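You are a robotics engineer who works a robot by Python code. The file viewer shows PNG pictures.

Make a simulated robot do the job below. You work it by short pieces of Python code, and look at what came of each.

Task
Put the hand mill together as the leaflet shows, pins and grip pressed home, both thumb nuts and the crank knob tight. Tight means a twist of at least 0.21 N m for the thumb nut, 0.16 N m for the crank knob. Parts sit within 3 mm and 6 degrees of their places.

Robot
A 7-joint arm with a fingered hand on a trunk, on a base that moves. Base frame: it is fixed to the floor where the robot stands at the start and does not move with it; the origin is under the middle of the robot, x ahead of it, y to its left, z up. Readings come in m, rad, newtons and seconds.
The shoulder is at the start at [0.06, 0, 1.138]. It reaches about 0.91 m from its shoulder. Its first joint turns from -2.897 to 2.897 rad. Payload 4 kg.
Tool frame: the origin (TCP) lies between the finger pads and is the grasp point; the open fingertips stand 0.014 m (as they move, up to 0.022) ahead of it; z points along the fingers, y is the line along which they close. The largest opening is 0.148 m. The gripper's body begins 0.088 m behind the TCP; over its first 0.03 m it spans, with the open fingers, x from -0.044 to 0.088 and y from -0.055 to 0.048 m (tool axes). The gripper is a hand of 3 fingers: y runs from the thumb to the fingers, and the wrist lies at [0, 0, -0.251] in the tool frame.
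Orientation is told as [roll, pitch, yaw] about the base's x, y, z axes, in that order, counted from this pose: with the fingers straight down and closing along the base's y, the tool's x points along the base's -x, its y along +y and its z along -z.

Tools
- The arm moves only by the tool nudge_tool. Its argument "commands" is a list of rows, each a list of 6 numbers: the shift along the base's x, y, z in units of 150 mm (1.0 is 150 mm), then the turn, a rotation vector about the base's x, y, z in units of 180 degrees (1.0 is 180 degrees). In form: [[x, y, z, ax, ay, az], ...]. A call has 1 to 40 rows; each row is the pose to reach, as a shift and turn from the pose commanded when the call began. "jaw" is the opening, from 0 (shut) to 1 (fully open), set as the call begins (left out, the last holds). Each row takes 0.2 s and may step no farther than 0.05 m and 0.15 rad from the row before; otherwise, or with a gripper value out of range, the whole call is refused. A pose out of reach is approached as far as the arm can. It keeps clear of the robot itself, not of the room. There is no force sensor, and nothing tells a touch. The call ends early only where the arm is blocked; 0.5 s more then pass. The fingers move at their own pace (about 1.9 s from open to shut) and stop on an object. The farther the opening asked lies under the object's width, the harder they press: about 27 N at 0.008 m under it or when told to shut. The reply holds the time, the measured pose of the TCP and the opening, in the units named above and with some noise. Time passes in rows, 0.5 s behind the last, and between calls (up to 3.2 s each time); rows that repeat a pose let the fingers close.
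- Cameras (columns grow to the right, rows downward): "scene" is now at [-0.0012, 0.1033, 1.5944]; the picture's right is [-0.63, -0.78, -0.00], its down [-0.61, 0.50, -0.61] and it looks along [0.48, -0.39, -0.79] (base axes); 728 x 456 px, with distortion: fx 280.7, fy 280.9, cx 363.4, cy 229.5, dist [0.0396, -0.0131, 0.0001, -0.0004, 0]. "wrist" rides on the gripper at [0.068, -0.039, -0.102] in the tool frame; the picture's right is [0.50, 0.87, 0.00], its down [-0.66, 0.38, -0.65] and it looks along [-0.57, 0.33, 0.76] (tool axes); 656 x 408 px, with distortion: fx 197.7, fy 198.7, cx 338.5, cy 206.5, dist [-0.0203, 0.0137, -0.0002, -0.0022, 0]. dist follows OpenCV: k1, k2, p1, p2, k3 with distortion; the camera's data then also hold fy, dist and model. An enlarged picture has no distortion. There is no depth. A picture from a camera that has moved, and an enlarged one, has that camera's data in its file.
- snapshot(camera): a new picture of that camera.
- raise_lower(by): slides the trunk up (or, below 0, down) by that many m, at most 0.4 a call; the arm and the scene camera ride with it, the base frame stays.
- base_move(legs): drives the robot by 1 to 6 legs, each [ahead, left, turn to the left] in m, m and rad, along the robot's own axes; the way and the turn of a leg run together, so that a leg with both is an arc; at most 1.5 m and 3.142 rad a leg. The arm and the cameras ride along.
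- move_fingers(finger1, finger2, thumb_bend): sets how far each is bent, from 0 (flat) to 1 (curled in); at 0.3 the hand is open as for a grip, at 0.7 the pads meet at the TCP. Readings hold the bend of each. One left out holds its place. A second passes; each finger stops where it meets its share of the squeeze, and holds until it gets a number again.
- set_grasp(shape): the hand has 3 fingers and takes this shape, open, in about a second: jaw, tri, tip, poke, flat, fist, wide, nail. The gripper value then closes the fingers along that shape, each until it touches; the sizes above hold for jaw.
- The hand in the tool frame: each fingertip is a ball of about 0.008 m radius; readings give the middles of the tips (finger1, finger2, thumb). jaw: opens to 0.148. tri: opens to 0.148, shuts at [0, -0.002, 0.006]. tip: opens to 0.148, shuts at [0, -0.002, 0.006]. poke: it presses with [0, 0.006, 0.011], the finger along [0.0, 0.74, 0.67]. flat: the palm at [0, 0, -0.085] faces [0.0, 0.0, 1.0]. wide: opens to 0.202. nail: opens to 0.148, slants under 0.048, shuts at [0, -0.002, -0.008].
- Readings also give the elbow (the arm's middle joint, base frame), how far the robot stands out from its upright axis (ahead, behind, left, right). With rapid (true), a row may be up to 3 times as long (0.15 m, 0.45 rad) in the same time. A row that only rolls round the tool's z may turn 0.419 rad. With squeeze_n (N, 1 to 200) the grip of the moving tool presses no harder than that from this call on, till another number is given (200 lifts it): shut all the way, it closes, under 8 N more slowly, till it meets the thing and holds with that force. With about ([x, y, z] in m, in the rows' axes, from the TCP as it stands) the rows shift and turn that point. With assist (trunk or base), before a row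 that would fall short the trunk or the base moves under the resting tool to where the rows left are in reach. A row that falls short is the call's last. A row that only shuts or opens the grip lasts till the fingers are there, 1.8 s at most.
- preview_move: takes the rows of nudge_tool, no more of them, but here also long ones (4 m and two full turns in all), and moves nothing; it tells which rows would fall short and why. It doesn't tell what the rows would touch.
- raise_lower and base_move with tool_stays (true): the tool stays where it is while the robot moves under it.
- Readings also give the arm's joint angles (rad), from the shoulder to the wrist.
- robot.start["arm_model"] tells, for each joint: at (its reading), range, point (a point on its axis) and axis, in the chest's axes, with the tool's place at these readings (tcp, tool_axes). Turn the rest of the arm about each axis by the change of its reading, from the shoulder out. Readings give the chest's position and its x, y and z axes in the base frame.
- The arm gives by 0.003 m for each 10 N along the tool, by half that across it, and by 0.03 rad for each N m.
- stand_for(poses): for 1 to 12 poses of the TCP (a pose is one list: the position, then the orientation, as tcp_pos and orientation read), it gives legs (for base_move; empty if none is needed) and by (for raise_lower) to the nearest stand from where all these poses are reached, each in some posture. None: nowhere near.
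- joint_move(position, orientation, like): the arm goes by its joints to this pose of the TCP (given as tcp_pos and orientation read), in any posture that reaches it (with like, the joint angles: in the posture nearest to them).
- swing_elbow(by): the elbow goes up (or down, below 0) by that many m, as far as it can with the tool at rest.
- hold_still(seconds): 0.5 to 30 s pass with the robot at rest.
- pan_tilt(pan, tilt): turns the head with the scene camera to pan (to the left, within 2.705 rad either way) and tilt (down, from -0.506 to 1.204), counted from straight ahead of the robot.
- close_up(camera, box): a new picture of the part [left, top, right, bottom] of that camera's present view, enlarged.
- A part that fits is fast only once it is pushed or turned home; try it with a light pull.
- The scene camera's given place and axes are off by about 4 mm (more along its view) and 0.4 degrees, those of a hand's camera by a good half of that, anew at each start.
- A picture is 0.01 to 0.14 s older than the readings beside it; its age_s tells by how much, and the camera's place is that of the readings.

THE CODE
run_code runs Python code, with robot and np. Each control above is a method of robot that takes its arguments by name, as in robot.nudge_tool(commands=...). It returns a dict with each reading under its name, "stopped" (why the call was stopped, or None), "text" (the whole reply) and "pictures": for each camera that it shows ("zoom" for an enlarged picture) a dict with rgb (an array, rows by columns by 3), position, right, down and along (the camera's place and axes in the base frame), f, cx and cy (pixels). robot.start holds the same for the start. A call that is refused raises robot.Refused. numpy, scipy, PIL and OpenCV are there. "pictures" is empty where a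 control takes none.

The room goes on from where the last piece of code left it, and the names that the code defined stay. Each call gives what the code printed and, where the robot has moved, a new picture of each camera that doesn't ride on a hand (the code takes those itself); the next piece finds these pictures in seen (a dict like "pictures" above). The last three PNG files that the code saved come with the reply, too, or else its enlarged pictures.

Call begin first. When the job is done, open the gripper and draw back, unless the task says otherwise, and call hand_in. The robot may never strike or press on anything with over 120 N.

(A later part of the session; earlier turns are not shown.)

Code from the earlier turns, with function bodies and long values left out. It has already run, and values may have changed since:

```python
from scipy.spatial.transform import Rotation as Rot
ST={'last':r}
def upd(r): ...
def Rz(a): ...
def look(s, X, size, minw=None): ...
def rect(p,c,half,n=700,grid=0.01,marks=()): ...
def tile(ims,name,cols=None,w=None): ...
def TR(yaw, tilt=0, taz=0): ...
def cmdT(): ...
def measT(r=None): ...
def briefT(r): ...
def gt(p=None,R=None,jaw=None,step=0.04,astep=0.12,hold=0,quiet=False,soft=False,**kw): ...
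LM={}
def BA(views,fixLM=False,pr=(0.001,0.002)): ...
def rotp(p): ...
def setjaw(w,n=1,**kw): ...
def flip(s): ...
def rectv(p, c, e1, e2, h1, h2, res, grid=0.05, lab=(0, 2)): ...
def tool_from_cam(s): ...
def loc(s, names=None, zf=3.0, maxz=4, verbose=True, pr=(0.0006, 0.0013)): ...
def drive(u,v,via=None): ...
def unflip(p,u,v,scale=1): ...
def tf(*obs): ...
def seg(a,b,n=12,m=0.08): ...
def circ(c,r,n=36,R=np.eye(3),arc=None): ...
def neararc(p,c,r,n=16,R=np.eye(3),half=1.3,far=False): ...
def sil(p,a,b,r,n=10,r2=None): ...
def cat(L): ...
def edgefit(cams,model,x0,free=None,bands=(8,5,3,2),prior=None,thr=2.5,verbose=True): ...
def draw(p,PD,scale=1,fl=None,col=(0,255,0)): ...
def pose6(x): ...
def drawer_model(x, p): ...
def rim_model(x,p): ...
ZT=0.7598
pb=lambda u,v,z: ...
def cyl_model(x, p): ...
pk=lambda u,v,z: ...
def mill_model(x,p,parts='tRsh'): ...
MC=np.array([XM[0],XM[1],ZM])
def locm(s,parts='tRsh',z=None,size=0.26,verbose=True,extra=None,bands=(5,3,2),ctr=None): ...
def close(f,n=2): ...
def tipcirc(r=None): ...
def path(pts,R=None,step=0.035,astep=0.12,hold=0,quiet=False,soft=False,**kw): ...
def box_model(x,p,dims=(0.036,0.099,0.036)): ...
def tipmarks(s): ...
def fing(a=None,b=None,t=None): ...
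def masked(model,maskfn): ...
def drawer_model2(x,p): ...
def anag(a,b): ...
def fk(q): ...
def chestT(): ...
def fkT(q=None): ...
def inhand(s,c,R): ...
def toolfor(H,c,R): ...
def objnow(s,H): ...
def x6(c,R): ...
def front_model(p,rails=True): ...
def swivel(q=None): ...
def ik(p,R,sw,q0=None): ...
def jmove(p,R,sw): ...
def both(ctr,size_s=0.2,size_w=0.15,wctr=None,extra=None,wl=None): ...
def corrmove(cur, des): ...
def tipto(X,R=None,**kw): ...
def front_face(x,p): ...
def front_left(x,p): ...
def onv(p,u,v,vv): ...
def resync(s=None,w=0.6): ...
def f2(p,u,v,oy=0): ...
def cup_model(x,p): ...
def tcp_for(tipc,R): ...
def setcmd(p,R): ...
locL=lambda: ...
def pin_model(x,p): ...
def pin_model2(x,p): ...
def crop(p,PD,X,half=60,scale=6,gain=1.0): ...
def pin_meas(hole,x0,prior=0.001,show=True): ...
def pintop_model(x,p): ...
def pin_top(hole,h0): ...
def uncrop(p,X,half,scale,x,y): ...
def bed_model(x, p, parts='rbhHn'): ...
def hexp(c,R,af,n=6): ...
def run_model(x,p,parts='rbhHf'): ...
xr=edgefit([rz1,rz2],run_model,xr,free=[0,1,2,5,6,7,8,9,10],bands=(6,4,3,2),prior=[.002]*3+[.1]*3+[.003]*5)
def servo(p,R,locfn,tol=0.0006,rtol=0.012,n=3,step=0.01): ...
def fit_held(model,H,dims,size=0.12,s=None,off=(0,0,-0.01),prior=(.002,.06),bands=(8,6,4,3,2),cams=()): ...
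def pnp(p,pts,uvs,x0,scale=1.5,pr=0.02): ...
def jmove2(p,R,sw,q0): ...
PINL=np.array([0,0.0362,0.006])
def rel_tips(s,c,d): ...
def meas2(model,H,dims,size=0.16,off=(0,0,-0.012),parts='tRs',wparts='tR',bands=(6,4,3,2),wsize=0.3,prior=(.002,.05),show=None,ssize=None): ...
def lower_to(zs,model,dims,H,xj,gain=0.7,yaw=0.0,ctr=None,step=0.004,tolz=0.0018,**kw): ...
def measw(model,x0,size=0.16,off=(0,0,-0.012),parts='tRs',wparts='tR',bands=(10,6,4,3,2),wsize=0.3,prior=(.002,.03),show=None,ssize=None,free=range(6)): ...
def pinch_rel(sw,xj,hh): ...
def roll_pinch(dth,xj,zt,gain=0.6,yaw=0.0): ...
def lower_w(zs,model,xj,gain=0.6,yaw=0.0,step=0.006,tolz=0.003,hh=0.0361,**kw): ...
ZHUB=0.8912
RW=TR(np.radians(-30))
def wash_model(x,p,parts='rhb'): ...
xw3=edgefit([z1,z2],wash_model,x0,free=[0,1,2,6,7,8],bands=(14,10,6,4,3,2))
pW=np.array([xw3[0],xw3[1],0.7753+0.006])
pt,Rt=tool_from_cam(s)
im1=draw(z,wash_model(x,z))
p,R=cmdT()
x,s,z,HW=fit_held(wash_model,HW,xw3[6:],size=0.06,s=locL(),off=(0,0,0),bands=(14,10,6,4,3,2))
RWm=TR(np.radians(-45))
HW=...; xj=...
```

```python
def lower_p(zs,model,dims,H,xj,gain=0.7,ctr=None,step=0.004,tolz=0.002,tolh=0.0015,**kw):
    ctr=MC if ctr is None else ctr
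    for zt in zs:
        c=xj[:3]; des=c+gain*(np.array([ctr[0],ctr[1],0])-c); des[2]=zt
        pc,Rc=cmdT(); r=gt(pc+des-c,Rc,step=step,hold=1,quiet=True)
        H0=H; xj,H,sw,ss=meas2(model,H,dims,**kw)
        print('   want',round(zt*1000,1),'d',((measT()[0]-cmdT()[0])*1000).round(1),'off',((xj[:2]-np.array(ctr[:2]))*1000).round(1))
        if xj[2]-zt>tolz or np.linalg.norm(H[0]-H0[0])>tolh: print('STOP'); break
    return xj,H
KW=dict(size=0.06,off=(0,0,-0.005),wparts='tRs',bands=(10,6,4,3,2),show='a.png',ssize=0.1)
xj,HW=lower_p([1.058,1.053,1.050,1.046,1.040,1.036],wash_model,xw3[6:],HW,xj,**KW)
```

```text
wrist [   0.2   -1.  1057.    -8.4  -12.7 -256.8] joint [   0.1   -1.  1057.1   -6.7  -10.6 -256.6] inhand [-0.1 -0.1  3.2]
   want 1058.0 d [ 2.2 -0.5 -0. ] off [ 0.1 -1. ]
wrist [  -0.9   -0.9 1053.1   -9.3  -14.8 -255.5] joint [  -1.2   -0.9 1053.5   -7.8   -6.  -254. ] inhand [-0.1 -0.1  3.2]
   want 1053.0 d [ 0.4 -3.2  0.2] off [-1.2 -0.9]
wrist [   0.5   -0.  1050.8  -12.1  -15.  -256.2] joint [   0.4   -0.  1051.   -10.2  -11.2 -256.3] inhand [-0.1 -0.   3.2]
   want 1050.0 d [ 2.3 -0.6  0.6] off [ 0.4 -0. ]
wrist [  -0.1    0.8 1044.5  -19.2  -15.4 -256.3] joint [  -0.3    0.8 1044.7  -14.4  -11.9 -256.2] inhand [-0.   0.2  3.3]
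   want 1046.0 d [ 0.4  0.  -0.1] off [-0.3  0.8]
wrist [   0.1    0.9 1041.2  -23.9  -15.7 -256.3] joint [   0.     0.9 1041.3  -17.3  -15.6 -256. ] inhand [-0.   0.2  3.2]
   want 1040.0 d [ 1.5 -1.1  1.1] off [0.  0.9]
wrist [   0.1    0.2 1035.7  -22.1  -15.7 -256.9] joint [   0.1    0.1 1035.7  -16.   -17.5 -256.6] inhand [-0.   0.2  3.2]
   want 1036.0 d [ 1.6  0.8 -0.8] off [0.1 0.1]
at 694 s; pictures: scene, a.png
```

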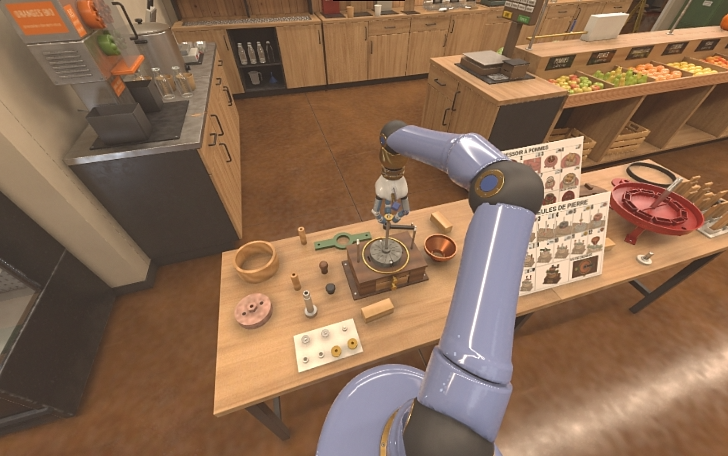

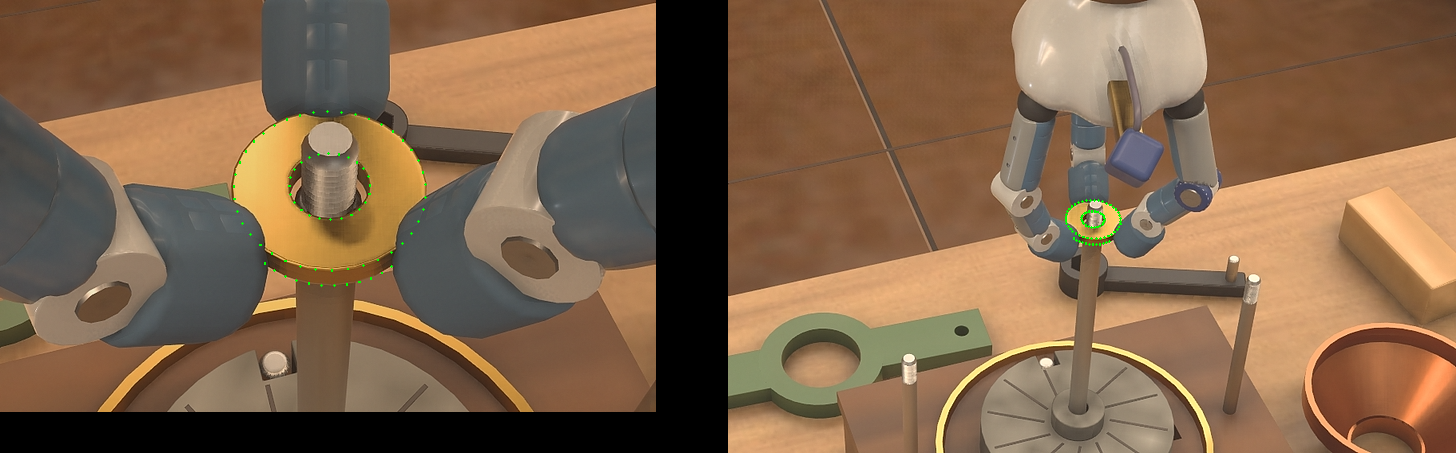

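```python
xj,HW=lower_p([1.032,1.028,1.020,1.005,0.990,0.975,0.968],wash_model,xw3[6:],HW,xj,step=0.005,tolz=0.003,**KW)
```

```text
wrist [   0.2    0.4 1032.4  -18.8  -19.9 -256. ] joint [   0.1    0.4 1032.6  -14.3  -15.5 -255.9] inhand [-0.   0.2  3.3]
   want 1032.0 d [ 0.6 -0.6  0.4] off [0.1 0.4]
wrist [  -0.5    0.2 1027.   -24.5  -22.8 -256.5] joint [  -0.6    0.2 1027.1  -15.5  -21.3 -256.3] inhand [-0.1  0.3  3.3]
   want 1028.0 d [ 0.  -0.3  0.5] off [-0.6  0.2]
wrist [  -0.1    0.5 1020.   -18.   -22.2 -256. ] joint [  -0.1    0.5 1020.   -12.4  -21.9 -255.9] inhand [-0.2  0.2  3.3]
   want 1020.0 d [0.8 1.5 0.8] off [-0.1  0.5]
wrist [  -0.1   -0.5 1006.   -15.1  -21.2 -256.5] joint [  -0.1   -0.6 1006.1   -6.   -22.  -256. ] inhand [-0.1  0.3  3.3]
   want 1005.0 d [ 0.3 -0.7  2.8] off [-0.1 -0.6]
wrist [   0.3   -0.5  989.   -19.5  -21.4 -256.3] joint [  -0.    -0.5  989.5  -12.7  -12.2 -256.5] inhand [-0.1  0.5  3.4]
   want 990.0 d [ 1.4 -0.9  0.6] off [-0.  -0.5]
wrist [   0.    -0.4  974.2  -18.9  -19.8 -256.6] joint [   0.1   -0.4  974.   -17.   -22.8 -256.5] inhand [-0.1  0.4  3.4]
   want 975.0 d [-0.7 -1.5 -0.2] off [ 0.1 -0.4]
wrist [   0.3   -0.1  968.4  -19.9  -18.8 -256.3] joint [   0.4   -0.2  968.3  -17.7  -22.2 -256.2] inhand [-0.   0.4  3.3]
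   want 968.0 d [ 0.4 -1.4  0.4] off [ 0.4 -0.2]
at 700 s; pictures: scene, a.png
```

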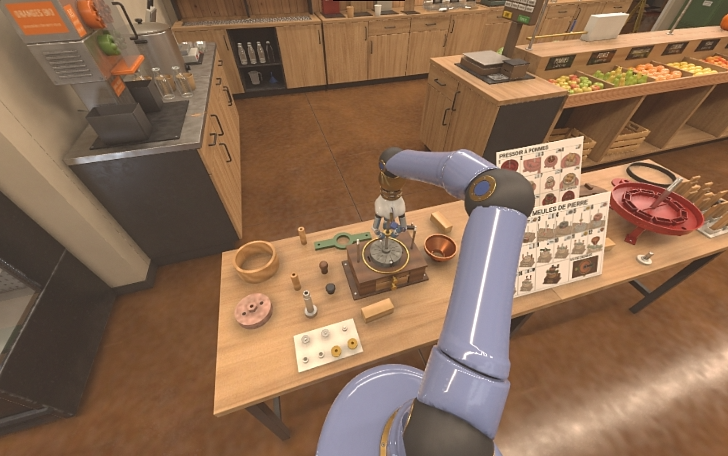

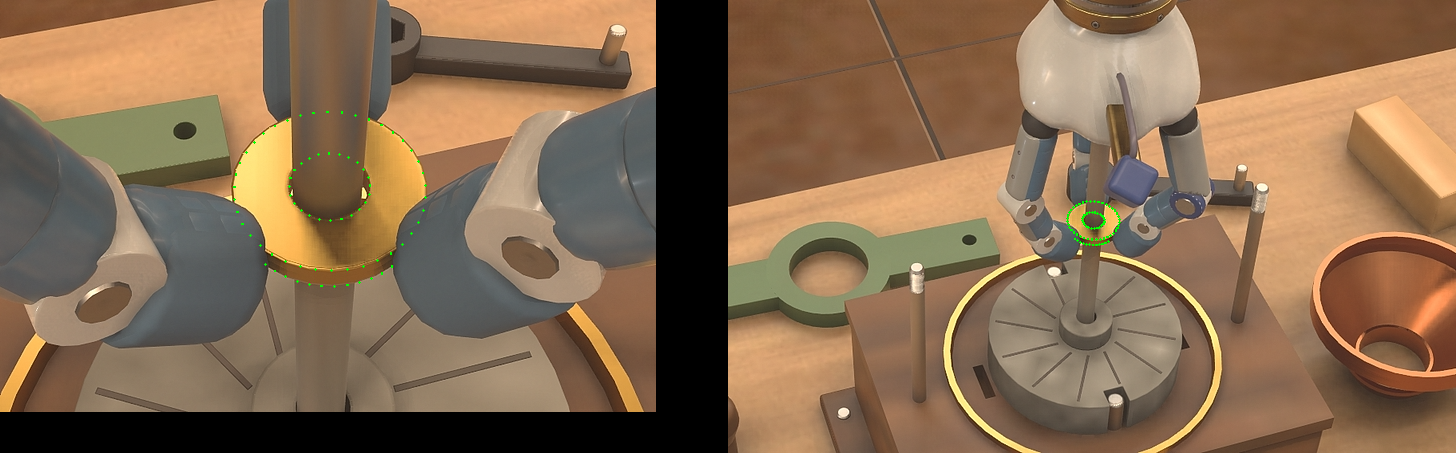

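```python
setjaw(0.05,n=4)
upd(robot.hold_still(seconds=1.0))
x0=np.r_[MC[0],MC[1],ZHUB+0.004,0,0,0,xw3[6:]]
xj,_,sw,ss=measw(wash_model,x0,size=0.07,off=(0,0,-0.005),wparts='tRs',bands=(6,4,3,2),show='a.png',ssize=0.09)
p,R=cmdT(); gt([p[0],p[1],1.085],R,step=0.03)
```

```text
joint [ -0.   -0.4 895.6  -7.3 -21.8   0.1] inhand [ 0.2  0.1 75.9]
t=704.5 pT=[ 629.1775 -336.2583 1085.1  ] d=[-1.0903 -3.1318 0.1  ] dR=[-0.7063 -0.7079 2.2982] yaw=-44.9 w=0.0501 q=[0.757, 0.819, 0.955, 1.25, -0.654, 1.388, -0.642]
at 704 s; pictures: scene, a.png
```

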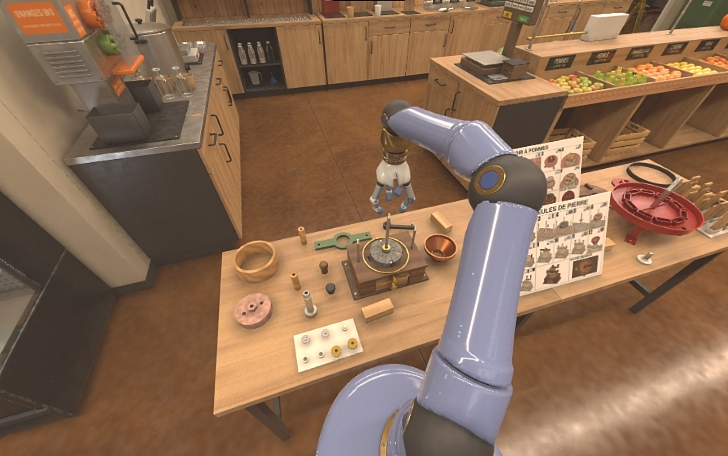

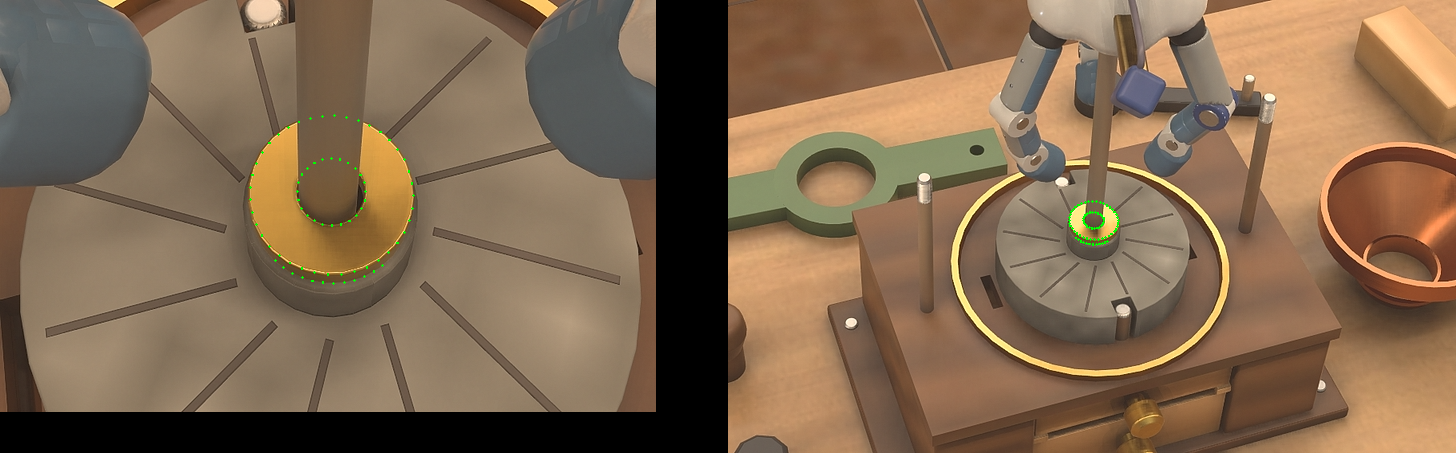

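```python
p,R=cmdT(); gt([0.56,-0.15,1.09],R,step=0.04)
drive(0.12,-0.15)
upd(robot.pan_tilt(pan=0.1,tilt=0.95))
upd(robot.nudge_tool(commands=[[0]*6],jaw=1.0,squeeze_n=200))
fing(0.30,0.30,0.68); fing(t=0.68)
aR=np.radians(22)+(xr[5]+np.pi-np.pi/2); dR_=np.array([np.cos(aR),np.sin(aR),0]); print(np.degrees(aR))
thR=0.46
RR=TR(aR-np.pi/2,-thR,aR)
pR=np.array([xr[0],xr[1],ZT+0.0178])-0.0005*dR_-RR@PINL
path([(pR+[-0.02,-0.05,0.27],RR),(pR+[0,0,0.15],RR),(pR+[0,0,0.05],RR)],step=0.035,hold=1)
s=servo(pR+[0,0,0.05],RR,locL,n=2)
z=look(s,xr[:3]-[0,0,0.012],0.16)
xr2=edgefit([z],run_model,xr,free=[0,1,5],bands=(6,4,3,2),prior=[.003]*3+[.05]*3+[1]*5)
print(ST['last']['fingertips'])
tile([draw(z,run_model(xr2,z)),rect(s,[xr2[0],xr2[1],0.7895],0.1,marks=tipmarks(s))],'a.png')
```

```text
t=706.0 pT=[ 561.7791 -153.1665 1093.3  ] d=[ 1.7791 -3.1665 3.3  ] dR=[-2.8284 -0.0004 0.2962] yaw=-45.0 w=0.0501 q=[0.634, 0.599, 1.063, 1.637, -0.552, 1.239, -0.246]
robot [ 0.1196 -0.1486  1.1527] head 1.792915305953713e-05 None t=707.6 pT=[ 643.6047 -100.2071 1092.2  ] d=[0. 0. 0.] dR=[0. 0. 0.] yaw=-44.8 w=0.0501 q=[0.635, 0.6, 1.063, 1.635, -0.552, 1.241, -0.251]
bend [0.3, 0.3, 0.68] [[71.2, 40.9, 5.6], [-71.1, 40.6, 6.1], [0.8, -13.2, 6.8]]
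bend [0.3, 0.3, 0.68] [[71.2, 40.9, 5.6], [-71.1, 40.6, 6.1], [-0.4, -12.3, 5.7]]
43.92490579007642
t=715.9 pT=[579.8784 102.2622 847.8  ] d=[ 0.7401 -1.3854 -1.2472] dR=[ 0.7216 0.6923 -3.9379] yaw=-46.3 w=0.0736 q=[-0.218, 1.26, 0.735, 1.192, -0.735, 1.44, 0.244]
 servo err [ 0.57 -0.21 -0.88] [-0.6 -0.5 -3.1]
 servo err [ 0.64  1.05 -0.08] [ 1.1 -2.1 -2.6]
fit [  600.93   124.54   803.17     0.       0.   -1187.9     54.9     30.24    25.77    13.72    29.03] inl [0.94]
[[0.0712, 0.0409, 0.0056], [-0.0711, 0.0406, 0.0061], [-0.0004, -0.0123, 0.0057]]
at 716 s; pictures: scene, a.png
```

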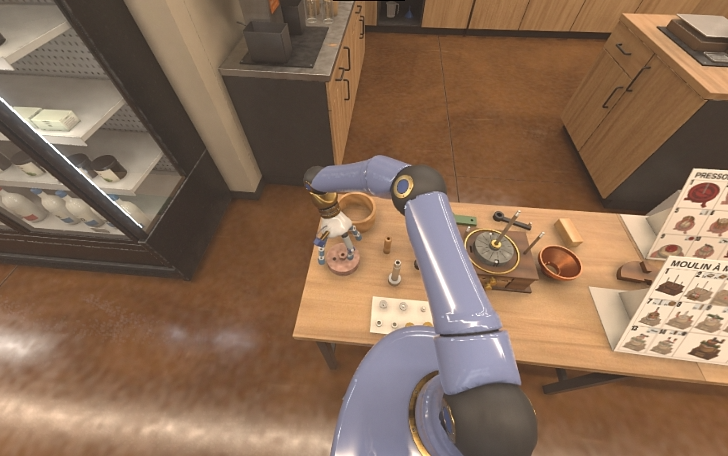

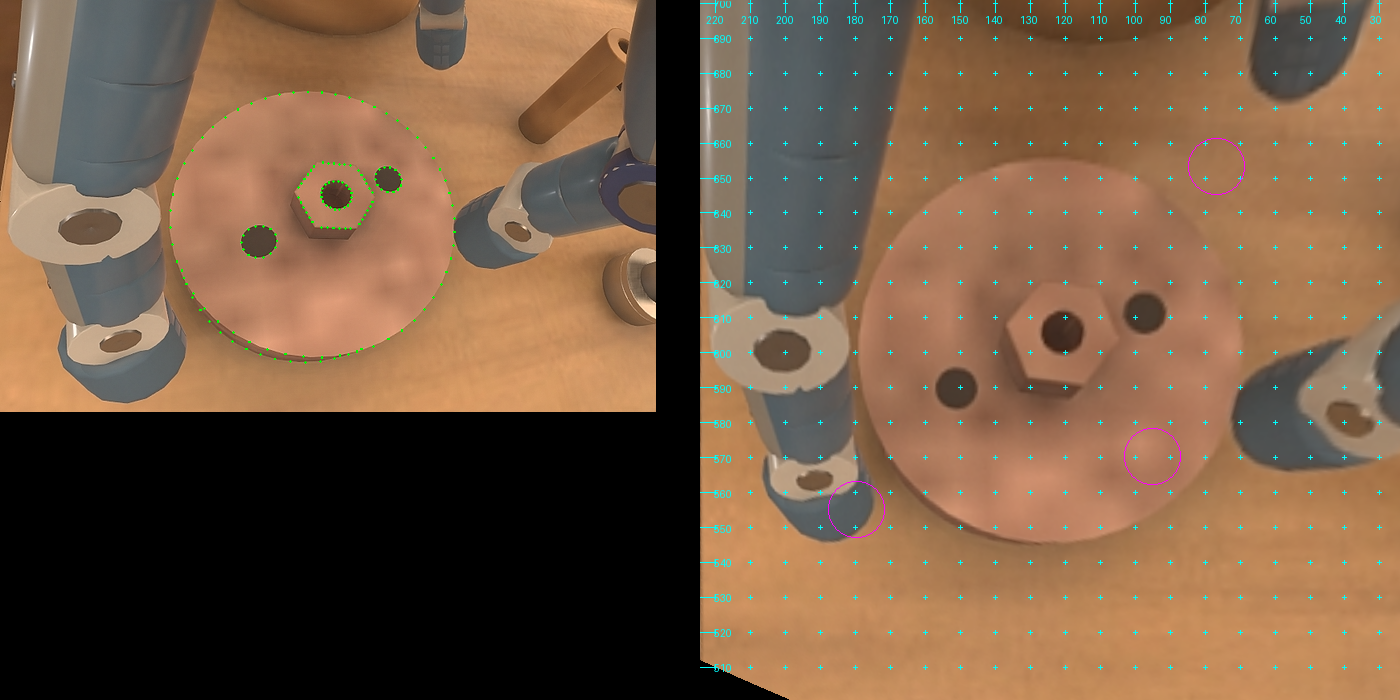

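```python
HR=0.0302+0.0137
gt(pR+[0,0,0.010],RR,step=0.012,hold=1)
s=locL(); resync(s,1.0)
gt(pR+[0,0,0.0005],RR,step=0.004,hold=1)
s=locL(); z=look(s,xr[:3]-[0,0,0.012],0.16)
xr3=edgefit([z],run_model,xr2,free=[0,1,2,5],bands=(6,4,3,2),prior=[.003]*3+[.05]*3+[1]*5)
rel_tips(s,xr3[:3]-[0,0,HR],dR_)
tile([draw(z,run_model(xr3,z),1.5)],'a.png')
```

```text
t=717.8 pT=[578.7919 102.7813 812.2  ] d=[-0.3464 -0.8663 3.1528] dR=[-0.0586 -2.8278 -3.9359] yaw=-46.3 w=0.0736 q=[-0.239, 1.332, 0.7, 1.154, -0.752, 1.393, 0.236]
resync [ 1.4737 -1.1455  0.798 ] [-0.0623 -1.9117 -3.0558]
t=718.7 pT=[579.1834 105.3922 799.6  ] d=[0.0452 1.7446 0.0528] dR=[ 0.6952 -0.7188 4.0621] yaw=-45.8 w=0.0736 q=[-0.251, 1.353, 0.691, 1.138, -0.757, 1.382, 0.229]
fit [  600.94   124.49   803.15     0.       0.   -1188.18    54.9     30.24    25.77    13.72    29.03] inl [0.85]
  tip along,side,up [ 4.  71.9 17.4]
  tip along,side,up [  4.3 -70.4  17.2]
  tip along,side,up [-43.4   0.   40.9]
at 719 s; pictures: scene, a.png
```

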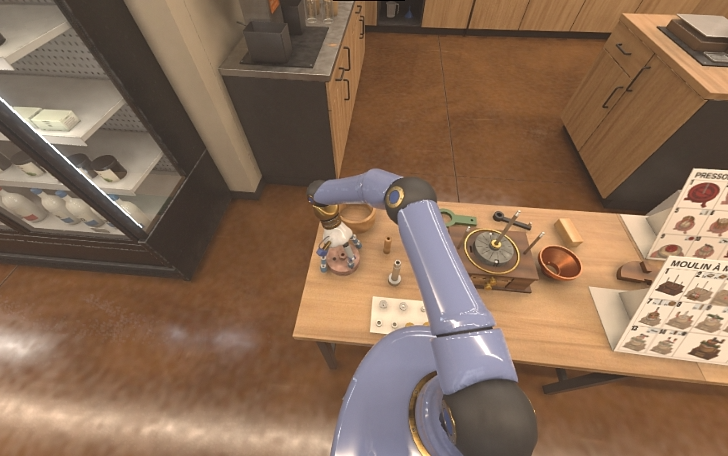

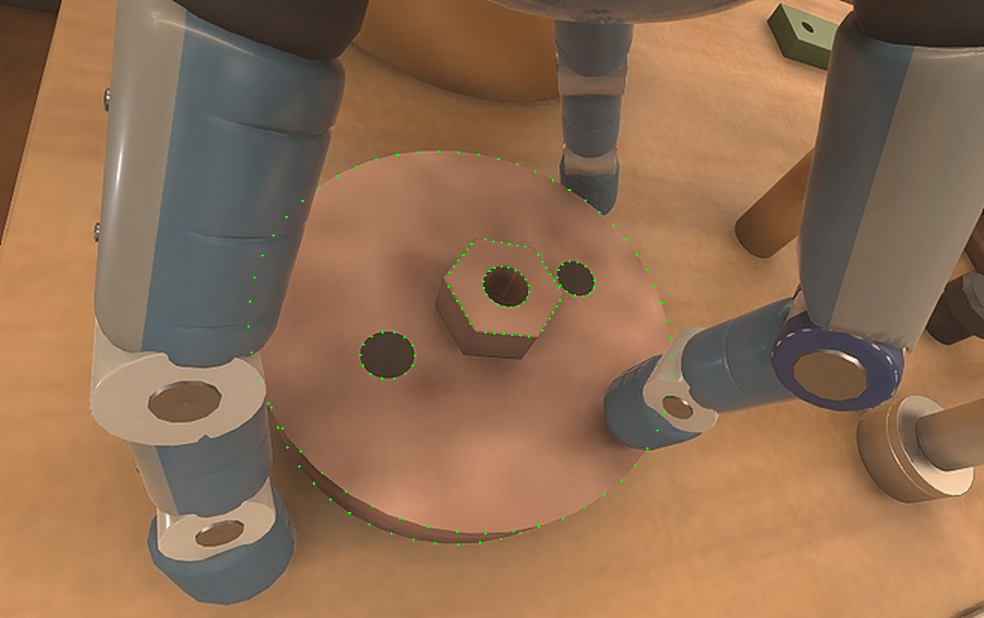

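```python
p,R=cmdT(); gt(p-[0,0,0.0018],R,hold=1)
s=locL(); rel_tips(s,xr3[:3]-[0,0,HR],dR_)
fing(0.52,0.52)
upd(robot.hold_still(seconds=0.6)); print(ST['last']['bend'],ST['last']['fingertips'],briefT(ST['last']))
for k in ['run1','run2','runc']: LM.pop(k,None)
s=locL(); z=look(s,xr[:3]-[0,0,0.012],0.16)
xr4=edgefit([z],run_model,xr3,free=range(6),bands=(10,6,4,3,2),prior=[.003]*3+[.05]*3+[1]*5)
rel_tips(s,xr4[:3]-[0,0,HR],dR_)
HRS=inhand(s,*pose6(xr4)); print(HRS[0])
p,R=cmdT()
gt(p+[0,0,0.012],R,step=0.004,hold=2)
print(ST['last']['bend'],ST['last']['fingertips'])
x,s,z,H=fit_held(run_model,HRS,xr[6:],size=0.16,s=locL(),bands=(12,8,6,4,3,2))
print(H[0]); rel_tips(s,x[:3]-[0,0,HR],dR_)
tile([draw(z,run_model(x,z),1.5)],'a.png')
```

```text
t=719.2 pT=[579.9817 104.7899 799.  ] d=[0.8434 1.1423 1.2528] dR=[0.7178 0.6963 7.0621] yaw=-45.7 w=0.0736 q=[-0.255, 1.358, 0.691, 1.133, -0.757, 1.382, 0.229]
  tip along,side,up [ 4.8 72.1 16. ]
  tip along,side,up [  5.  -70.2  15.7]
  tip along,side,up [-42.6   0.3  39.5]
bend [0.37, 0.39, 0.68] [[60.7, 30.8, 8.6], [-55.9, 31.5, 9.3], [-0.4, -12.3, 5.7]]
[0.37, 0.39, 0.68] [[0.0607, 0.0308, 0.0086], [-0.0559, 0.0315, 0.0093], [-0.0004, -0.0123, 0.0057]] t=721.1 pT=[578.8971 104.581 797.9  ] d=[-0.2412 0.9334 0.1528] dR=[-2.1586 -2.0834 2.0621] yaw=-46.0 w=0.0603 q=[-0.255, 1.358, 0.688, 1.134, -0.759, 1.381, 0.234]
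fit [  596.2    124.78   803.04    -0.71     0.3  -1185.54    54.9     30.24    25.77    13.72    29.03] inl [0.79]
  tip along,side,up [-2.5 58.1 16.4]
  tip along,side,up [ -1.9 -58.5  16.1]
  tip along,side,up [-39.6  -2.9  38.5]
[ 0.0024  0.0208 -0.0168]
t=722.4 pT=[578.9765 105.7488 811.2  ] d=[-0.1618 2.1012 1.4528] dR=[-6.2828 5.0524 5.0581] yaw=-45.8 w=0.061 q=[-0.239, 1.335, 0.723, 1.148, -0.768, 1.414, 0.241]
[0.36, 0.39, 0.68] [[0.0626, 0.0314, 0.0092], [-0.0555, 0.0327, 0.0102], [-0.0004, -0.0123, 0.0057]]
fit [  597.     128.23   814.71   -22.36    43.19 -1158.94    54.9     30.24    25.77    13.72    29.03] inl [0.8]
[ 0.0034  0.0232 -0.0166]
  tip along,side,up [-4.6 59.2 17.1]
  tip along,side,up [ -3.1 -58.9  15.7]
  tip along,side,up [-41.7  -4.   39.9]
at 722 s; pictures: scene, a.png
```

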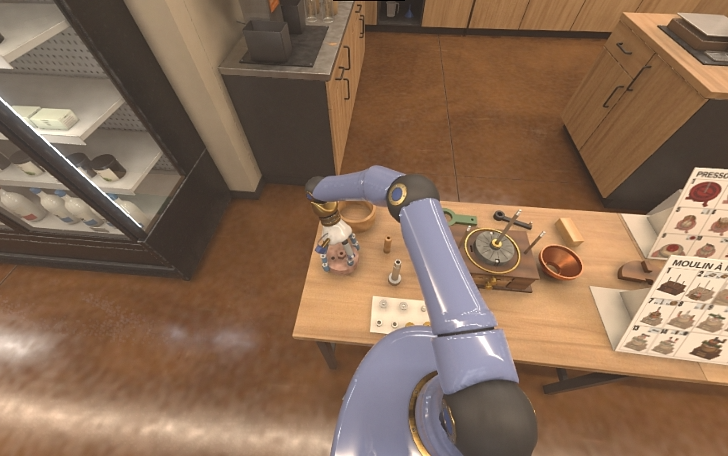

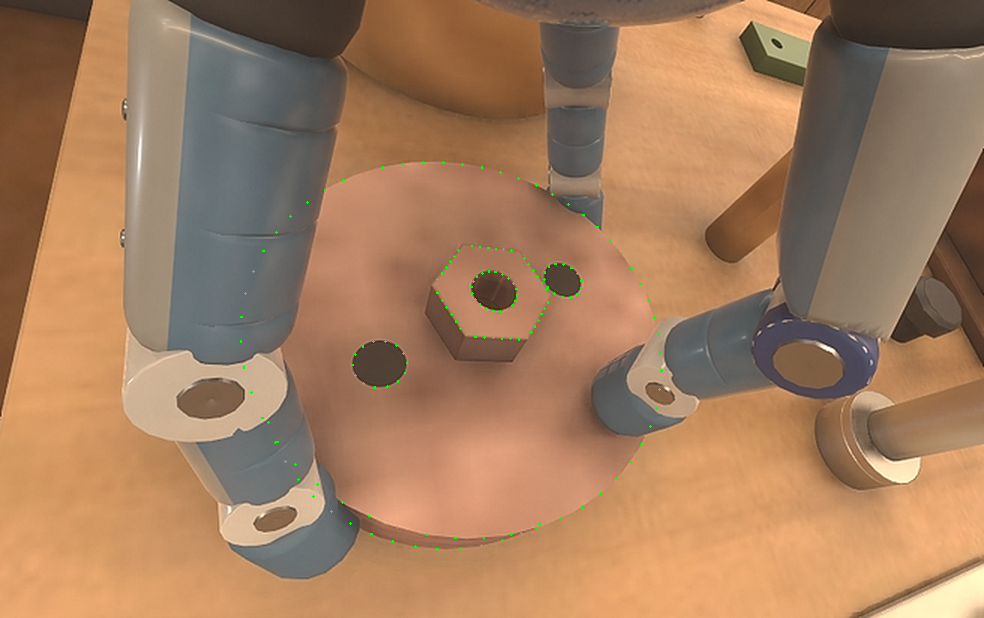

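```python
HRS=H
upd(robot.hold_still(seconds=4.0))
x,s,z,H=fit_held(run_model,HRS,xr[6:],size=0.16,s=locL()); print(H[0]*1000, ST['last']['fingertips'])
p,R=cmdT()
gt(p+[0,0,0.03],R,step=0.01,hold=1)
x,s,z,H=fit_held(run_model,HRS,xr[6:],size=0.16,s=locL()); print(H[0]*1000, ST['last']['fingertips'])
rel_tips(s,x[:3]-[0,0,HR],dR_)
tile([draw(z,run_model(x,z))],'a.png')
```

```text
fit [  596.4    127.28   814.75   -17.66    38.41 -1157.87    54.9     30.24    25.77    13.72    29.03] inl [0.79]
[  3.3641  23.2219 -16.5625] [[0.0626, 0.0314, 0.0092], [-0.0555, 0.0327, 0.0102], [-0.0004, -0.0123, 0.0057]]
t=727.5 pT=[577.1232 105.3182 841.6  ] d=[-2.015  1.6706 1.8528] dR=[-0.7178 -0.6963 7.0621] yaw=-45.7 w=0.061 q=[-0.222, 1.267, 0.735, 1.196, -0.742, 1.433, 0.246]
fit [  595.71   127.54   844.75   -17.74    39.84 -1157.52    54.9     30.24    25.77    13.72    29.03] inl [0.79]
[  3.3824  23.2777 -16.5638] [[0.0626, 0.0314, 0.0092], [-0.0559, 0.0342, 0.0101], [-0.0004, -0.0123, 0.0057]]
  tip along,side,up [-4.6 59.2 17.2]
  tip along,side,up [ -1.6 -59.3  15.2]
  tip along,side,up [-41.7  -4.1  39.7]
at 727 s; pictures: scene, a.png
```

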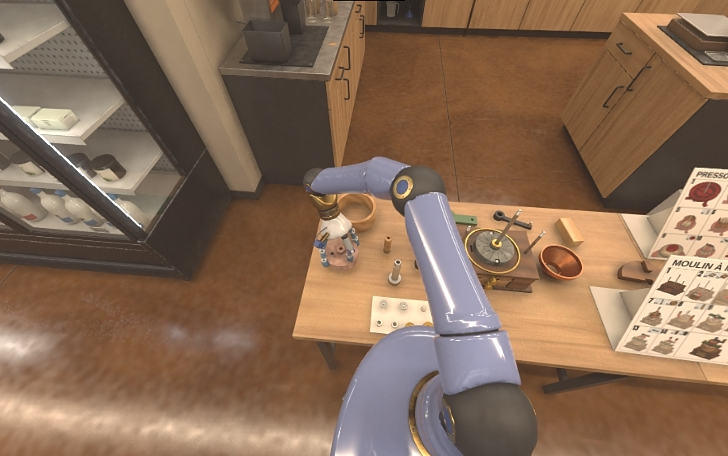

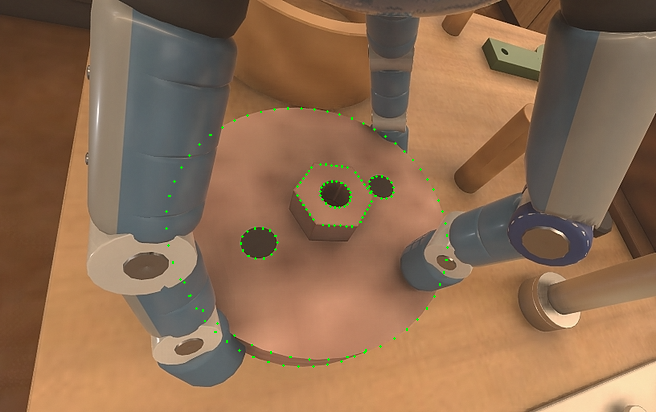

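```python
def smooth(p,R=None,vmax=0.025,wmax=0.08,hold=1,quiet=False,**kw):
    pc,Rc=cmdT(); R=Rc if R is None else R; p=np.array(p,float); rv=Rot.from_matrix(R@Rc.T).as_rotvec()
    n=max(2,int(np.ceil(np.pi/2*max(np.linalg.norm(p-pc)/vmax,np.linalg.norm(rv)/wmax))))
    f=0.5-0.5*np.cos(np.pi*np.arange(1,n+1)/n)
    return path([(pc+(p-pc)*t,Rot.from_rotvec(rv*t).as_matrix()@Rc) for t in f],step=0.049,astep=0.149,hold=hold,quiet=quiet,**kw)
HRS=H
p1,R1=toolfor(HRS,[0.59,0.10,1.11],Rz(-1.158))
smooth(p1,R1)
x,s,z,H=fit_held(run_model,HRS,xr[6:],size=0.16); print(H[0]*1000)
assert np.linalg.norm(H[0]-HRS[0])<0.002
HRS=H
pO,RO=toolfor(HRS,[MC[0],MC[1],1.11],Rz(-np.pi/2))
smooth(pO,RO)
upd(robot.pan_tilt(pan=-0.4,tilt=0.8))
xj,HRS,sw,ss=meas2(run_model,HRS,xr[6:],show='a.png',bands=(10,6,4,3,2))
```

```text
t=731.1 pT=[ 570.4194  79.1335 1105.8  ] d=[-1.9562 1.1647 1.4262] dR=[-3.6359 2.9726 1.8508] yaw=-45.8 w=0.061 q=[-0.089, 0.805, 0.906, 1.234, -0.559, 1.798, 0.178]
fit [  586.46   102.93  1112.29    -6.62     7.31 -1153.84    54.9     30.24    25.77    13.72    29.03] inl [0.78]
[  3.426   23.4536 -16.486 ]
t=737.4 pT=[ 602.262 -344.3365 1106.  ] d=[-3.1058 2.5973 1.6099] dR=[ 1.028  3.067 10.2681] yaw=-69.2 w=0.061 q=[0.733, 0.709, 0.737, 1.306, -0.627, 1.686, -0.346]
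wrist [   -2.8     2.5  1111.     -4.6    14.9 -1557.7] joint [   -2.9     2.2  1109.8    -5.7    14.9 -1561.5] inhand [  3.4  24.2 -16. ]
at 739 s; pictures: scene, a.png
```

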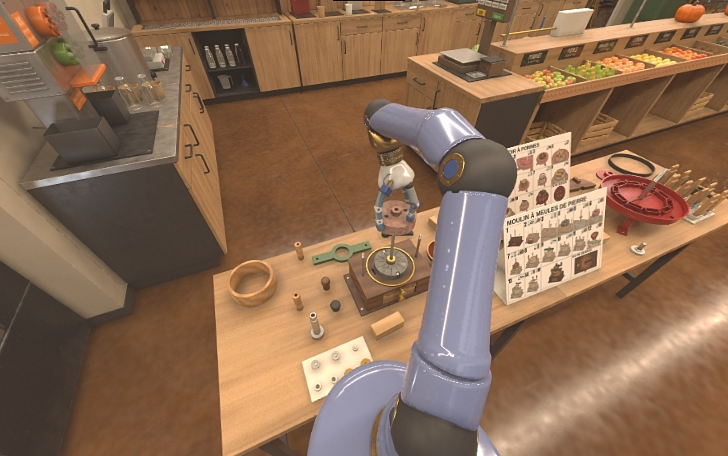

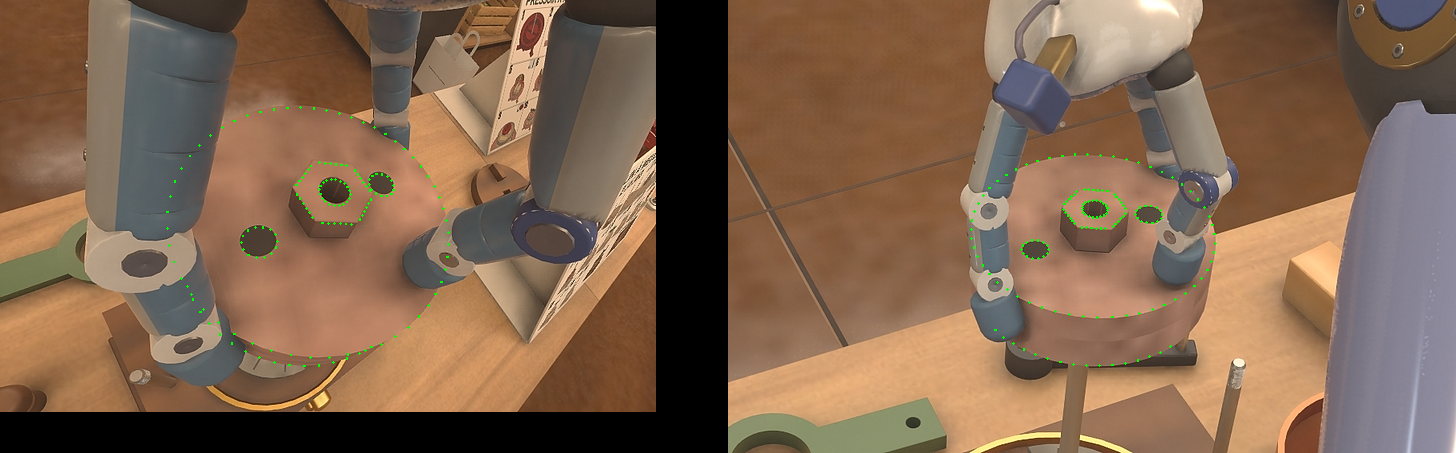

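```python
xj,HRS=lower_to([1.100,1.094,1.091,1.087,1.082,1.077,1.073,1.069,1.064,1.060,1.056,1.051],run_model,xr[6:],HRS,xj,yaw=-np.pi/2,show='a.png',tolz=0.0022)
```

```text
wrist [    0.      0.8  1099.6    -1.3     7.8 -1566.6] joint [   -0.2     0.4  1099.7     6.3     3.1 -1560.8] inhand [  3.4  24.3 -15.9]
   want 1100.0 d [-1.2  2.1  0.8]
wrist [   -0.2     0.   1093.6    -6.2     5.9 -1576.4] joint [   -0.3    -0.1  1093.9    -0.8     3.5 -1573.1] inhand [  3.4  24.3 -16. ]
   want 1094.0 d [-2.4  0.8  1.3]
wrist [    0.4     1.   1091.1    -4.8     1.5 -1574.1] joint [    0.      0.4  1091.      5.6    -6.1 -1563.4] inhand [  3.4  24.3 -16. ]
   want 1091.0 d [-3.6  1.6  0.4]
wrist [   -0.6     0.7  1087.7    -7.2     5.9 -1575.7] joint [   -0.7     0.4  1087.7    -4.5     4.8 -1573.8] inhand [  3.4  24.3 -16. ]
   want 1087.0 d [-2.   2.6  1. ]
wrist [   -0.1    -0.2  1080.8    -6.4     3.  -1575. ] joint [   -0.3    -0.6  1080.8     1.4    -0.7 -1568.3] inhand [  3.4  24.3 -15.9]
   want 1082.0 d [-3.3  2.5 -0.2]
wrist [   -0.3    -0.3  1078.5    -6.7     3.8 -1574.4] joint [   -0.5    -0.8  1077.2    -9.7     1.8 -1580.8] inhand [  3.3  24.3 -15.9]
   want 1077.0 d [-2.7  0.5  0.8]
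wrist [    1.5     0.4  1074.     -6.3     4.  -1574. ] joint [    1.4     0.1  1073.8    -1.7     0.1 -1571.2] inhand [  3.4  24.3 -15.9]
   want 1073.0 d [-1.1  1.9  0.9]
wrist [    0.8    -0.   1069.3    -0.5     6.4 -1573.9] joint [    0.8    -0.   1069.6     2.2     5.2 -1572.1] inhand [  3.4  24.4 -15.9]
   want 1069.0 d [-1.1  0.5  1.7]
wrist [   -0.9    -0.3  1062.7     0.1     1.6 -1573.9] joint [   -0.9    -0.4  1062.9     5.      1.6 -1571.3] inhand [  3.4  24.4 -15.9]
   want 1064.0 d [-2.2  1.8  0.6]
wrist [    0.5     0.6  1059.5    -5.3    -1.3 -1574.2] joint [    0.3     0.2  1060.      8.1    -3.  -1568.2] inhand [  3.4  24.4 -15.9]
   want 1060.0 d [-1.2  2.3  1.4]
wrist [    0.      0.9  1055.5   -12.5    -3.1 -1572.2] joint [   -0.1     0.4  1055.8     0.1    -5.3 -1565.8] inhand [  3.4  24.4 -15.9]
   want 1056.0 d [-2.4  1.2  1.3]
wrist [    0.6     1.2  1051.1   -13.5     4.  -1573.4] joint [    0.5     1.   1051.1   -10.5     2.4 -1571.9] inhand [  3.4  24.4 -15.8]
   want 1051.0 d [-1.9  2.3  1.2]
at 748 s; pictures: scene, a.png
```

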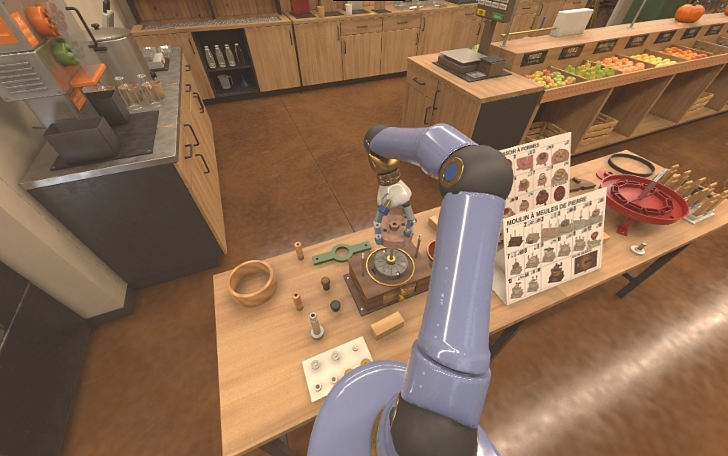

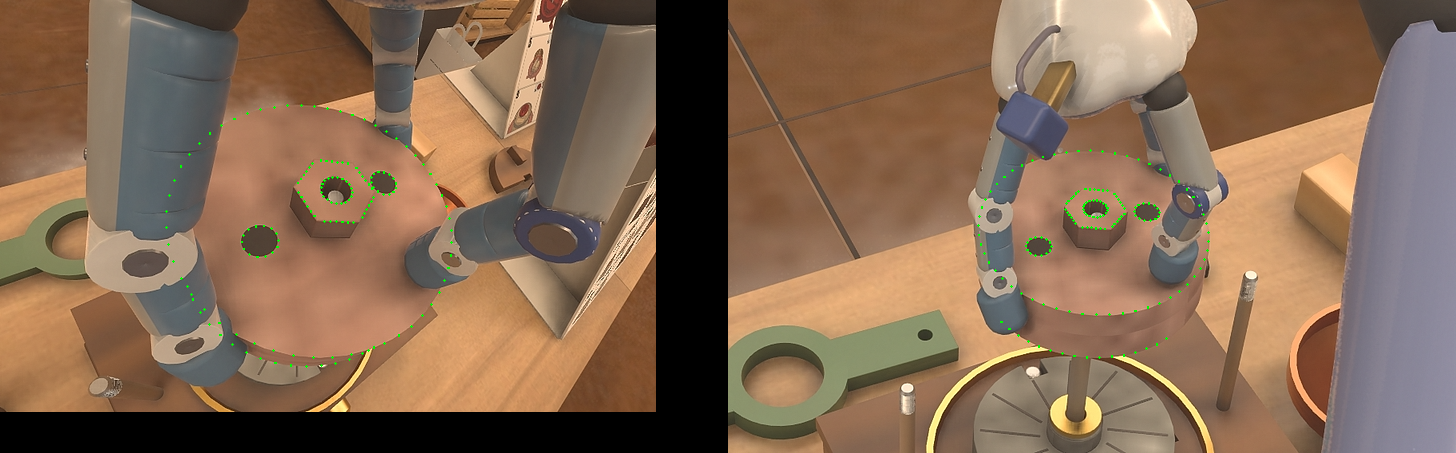

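```python
xj,HRS=lower_to([1.040,1.027,1.013,1.000],run_model,xr[6:],HRS,xj,gain=0.5,step=0.005,yaw=-np.pi/2,show='a.png',tolz=0.003)
assert abs(xj[2]-1.0)<0.004
fing(t=0.45); fing(t=0.1); fing(t=0.1); print(ST['last']['fingertips'])
xj,HRS,sw,ss=measw(run_model,xj); pinch_rel(sw,xj,HR)
PIV=np.array([0.003,0.0325,0.0088])
for k in range(3):
    roll_pinch(0.12,xj,1.000,yaw=-np.pi/2)
    xj,HRS,sw,ss=measw(run_model,xj,show='a.png'); pinch_rel(sw,xj,HR)
```

```text
wrist [   -0.1     0.8  1040.3    -9.6     9.3 -1573.3] joint [   -0.3     0.5  1039.8    -8.7     3.9 -1575.2] inhand [  3.4  24.5 -15.7]
   want 1040.0 d [-2.2  2.  -0.2]
wrist [   -0.2    -0.2  1026.8    -7.3     6.6 -1573.7] joint [   -0.4    -0.3  1027.5     6.2    -0.3 -1565.9] inhand [  3.4  24.6 -15.7]
   want 1027.0 d [-2.1  2.1  1.3]
wrist [   -0.1    -0.2  1012.9    -9.      8.  -1570.7] joint [   -0.3    -0.4  1013.1    -3.2     7.  -1568.2] inhand [  3.5  24.7 -15.7]
   want 1013.0 d [-2.8  1.2  1.1]
wrist [    1.      0.2   998.2    -4.2     3.  -1567.7] joint [    0.9    -0.    998.2    -0.1    -0.7 -1565.2] inhand [  3.6  24.4 -15.4]
   want 1000.0 d [-0.7  1.8  0.5]
bend [0.36, 0.39, 0.44] [[63.4, 29.9, 8.9], [-53.3, 34.3, 9.8], [0.5, -54.1, 6.0]]
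bend [0.36, 0.39, 0.33] [[63.4, 29.9, 8.9], [-53.3, 34.3, 9.8], [0.5, -90.8, -0.9]]
bend [0.36, 0.39, 0.3] [[63.4, 29.9, 8.9], [-53.3, 34.3, 9.8], [0.1, -102.6, -6.2]]
[[0.0634, 0.0299, 0.0089], [-0.0533, 0.0343, 0.0098], [0.0001, -0.1026, -0.0062]]
joint [    0.8     0.    998.2     0.6    -0.4 -1564.2] inhand [  3.5  24.2 -15.3]
   pinch along,side,up [-2.1  1.1 18.1] lean -0.395
joint [   -0.7    -0.4   999.1     4.5   -18.  -1569.7] inhand [  3.8  26.7 -16. ]
   pinch along,side,up [-2.3  0.6 18.3] lean -0.274
joint [   -0.9     0.1   999.9     6.    -22.8 -1565.6] inhand [  3.8  29.4 -15.7]
   pinch along,side,up [-1.9  0.6 18.9] lean -0.156
joint [   -1.      0.2   998.8     1.4   -19.6 -1561.6] inhand [  3.4  32.1 -15.1]
   pinch along,side,up [-1.7  0.3 18.9] lean -0.036
at 759 s; pictures: scene, a.png
```

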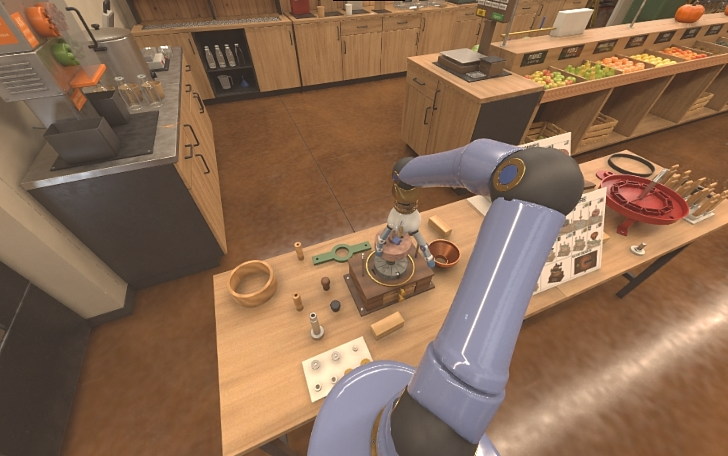

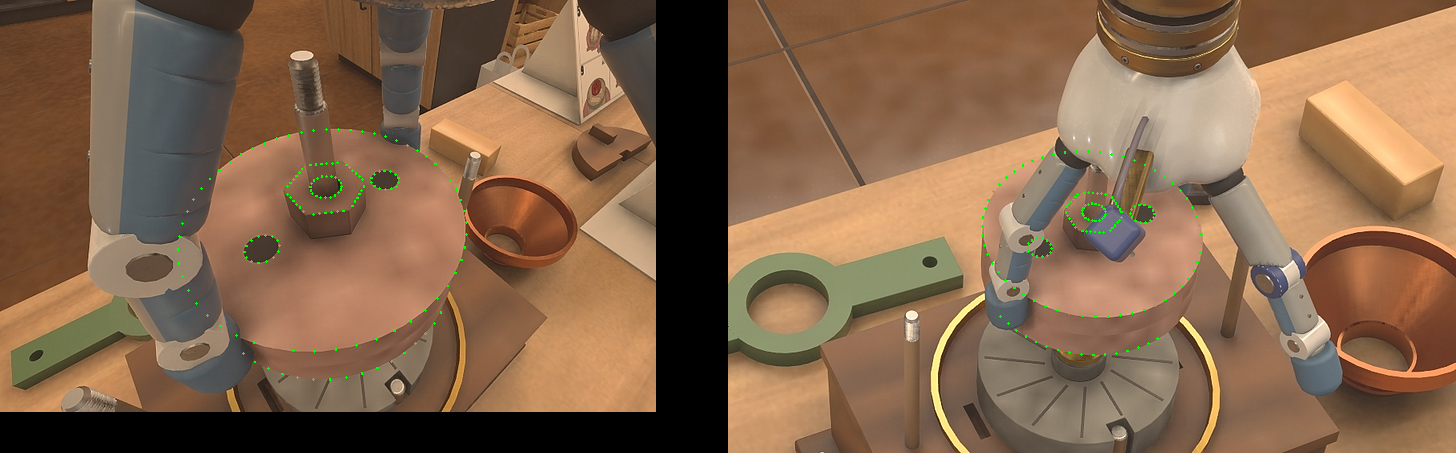

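```python
for k in range(3):
    roll_pinch(0.125,xj,1.000,yaw=-np.pi/2)
    xj,HRS,sw,ss=measw(run_model,xj,show='a.png'); pinch_rel(sw,xj,HR)
xj=lower_w([0.982,0.964,0.948,0.941],run_model,xj,yaw=-np.pi/2,hh=HR,show='a.png')
```

```text
joint [   -0.8    -0.2   998.8     0.5   -27.9 -1561.1] inhand [  3.9  34.2 -14.2]
   pinch along,side,up [-1.4 -0.7 20. ] lean 0.091
joint [   -0.7     0.1   998.9    -1.5   -23.4 -1562.7] inhand [  3.8  36.4 -12.6]
   pinch along,side,up [-0.9 -0.5 20.9] lean 0.213
joint [   -1.2    -0.2   998.2    -3.9   -33.9 -1555. ] inhand [  4.   38.  -11.1]
   pinch along,side,up [-1.3  0.5 21.1] lean 0.336
joint [   -0.1    -0.2   982.2    -8.4   -15.3 -1560.8] inhand [  4.5  37.4 -10.7]
   pinch along,side,up [-2.  -0.6 21.4] lean 0.342
   want 982.0 d [-0.8  2.   0.4] elbow [ 0.27 -0.36  1.4 ]
joint [   -0.9     0.1   961.9    -6.4    -6.6 -1572.8] inhand [  4.4  37.6 -10.3]
   pinch along,side,up [-2.4 -0.3 21.7] lean 0.341
   want 964.0 d [-1.6  0.4 -0. ] elbow [ 0.28 -0.37  1.4 ]
joint [   -0.3     0.2   948.6    -5.     -3.5 -1569.6] inhand [  4.5  37.6 -10.3]
   pinch along,side,up [-2.3 -0.3 21.7] lean 0.34
   want 948.0 d [-2.6  1.4  0.6] elbow [ 0.29 -0.36  1.39]
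joint [   -0.6     0.6   941.2    -6.     -3.4 -1571. ] inhand [  4.4  37.6 -10.2]
   pinch along,side,up [-2.4 -0.2 21.8] lean 0.341
   want 941.0 d [-2.6  3.4  0.2] elbow [ 0.29 -0.37  1.39]
at 767 s; pictures: scene, a.png
```

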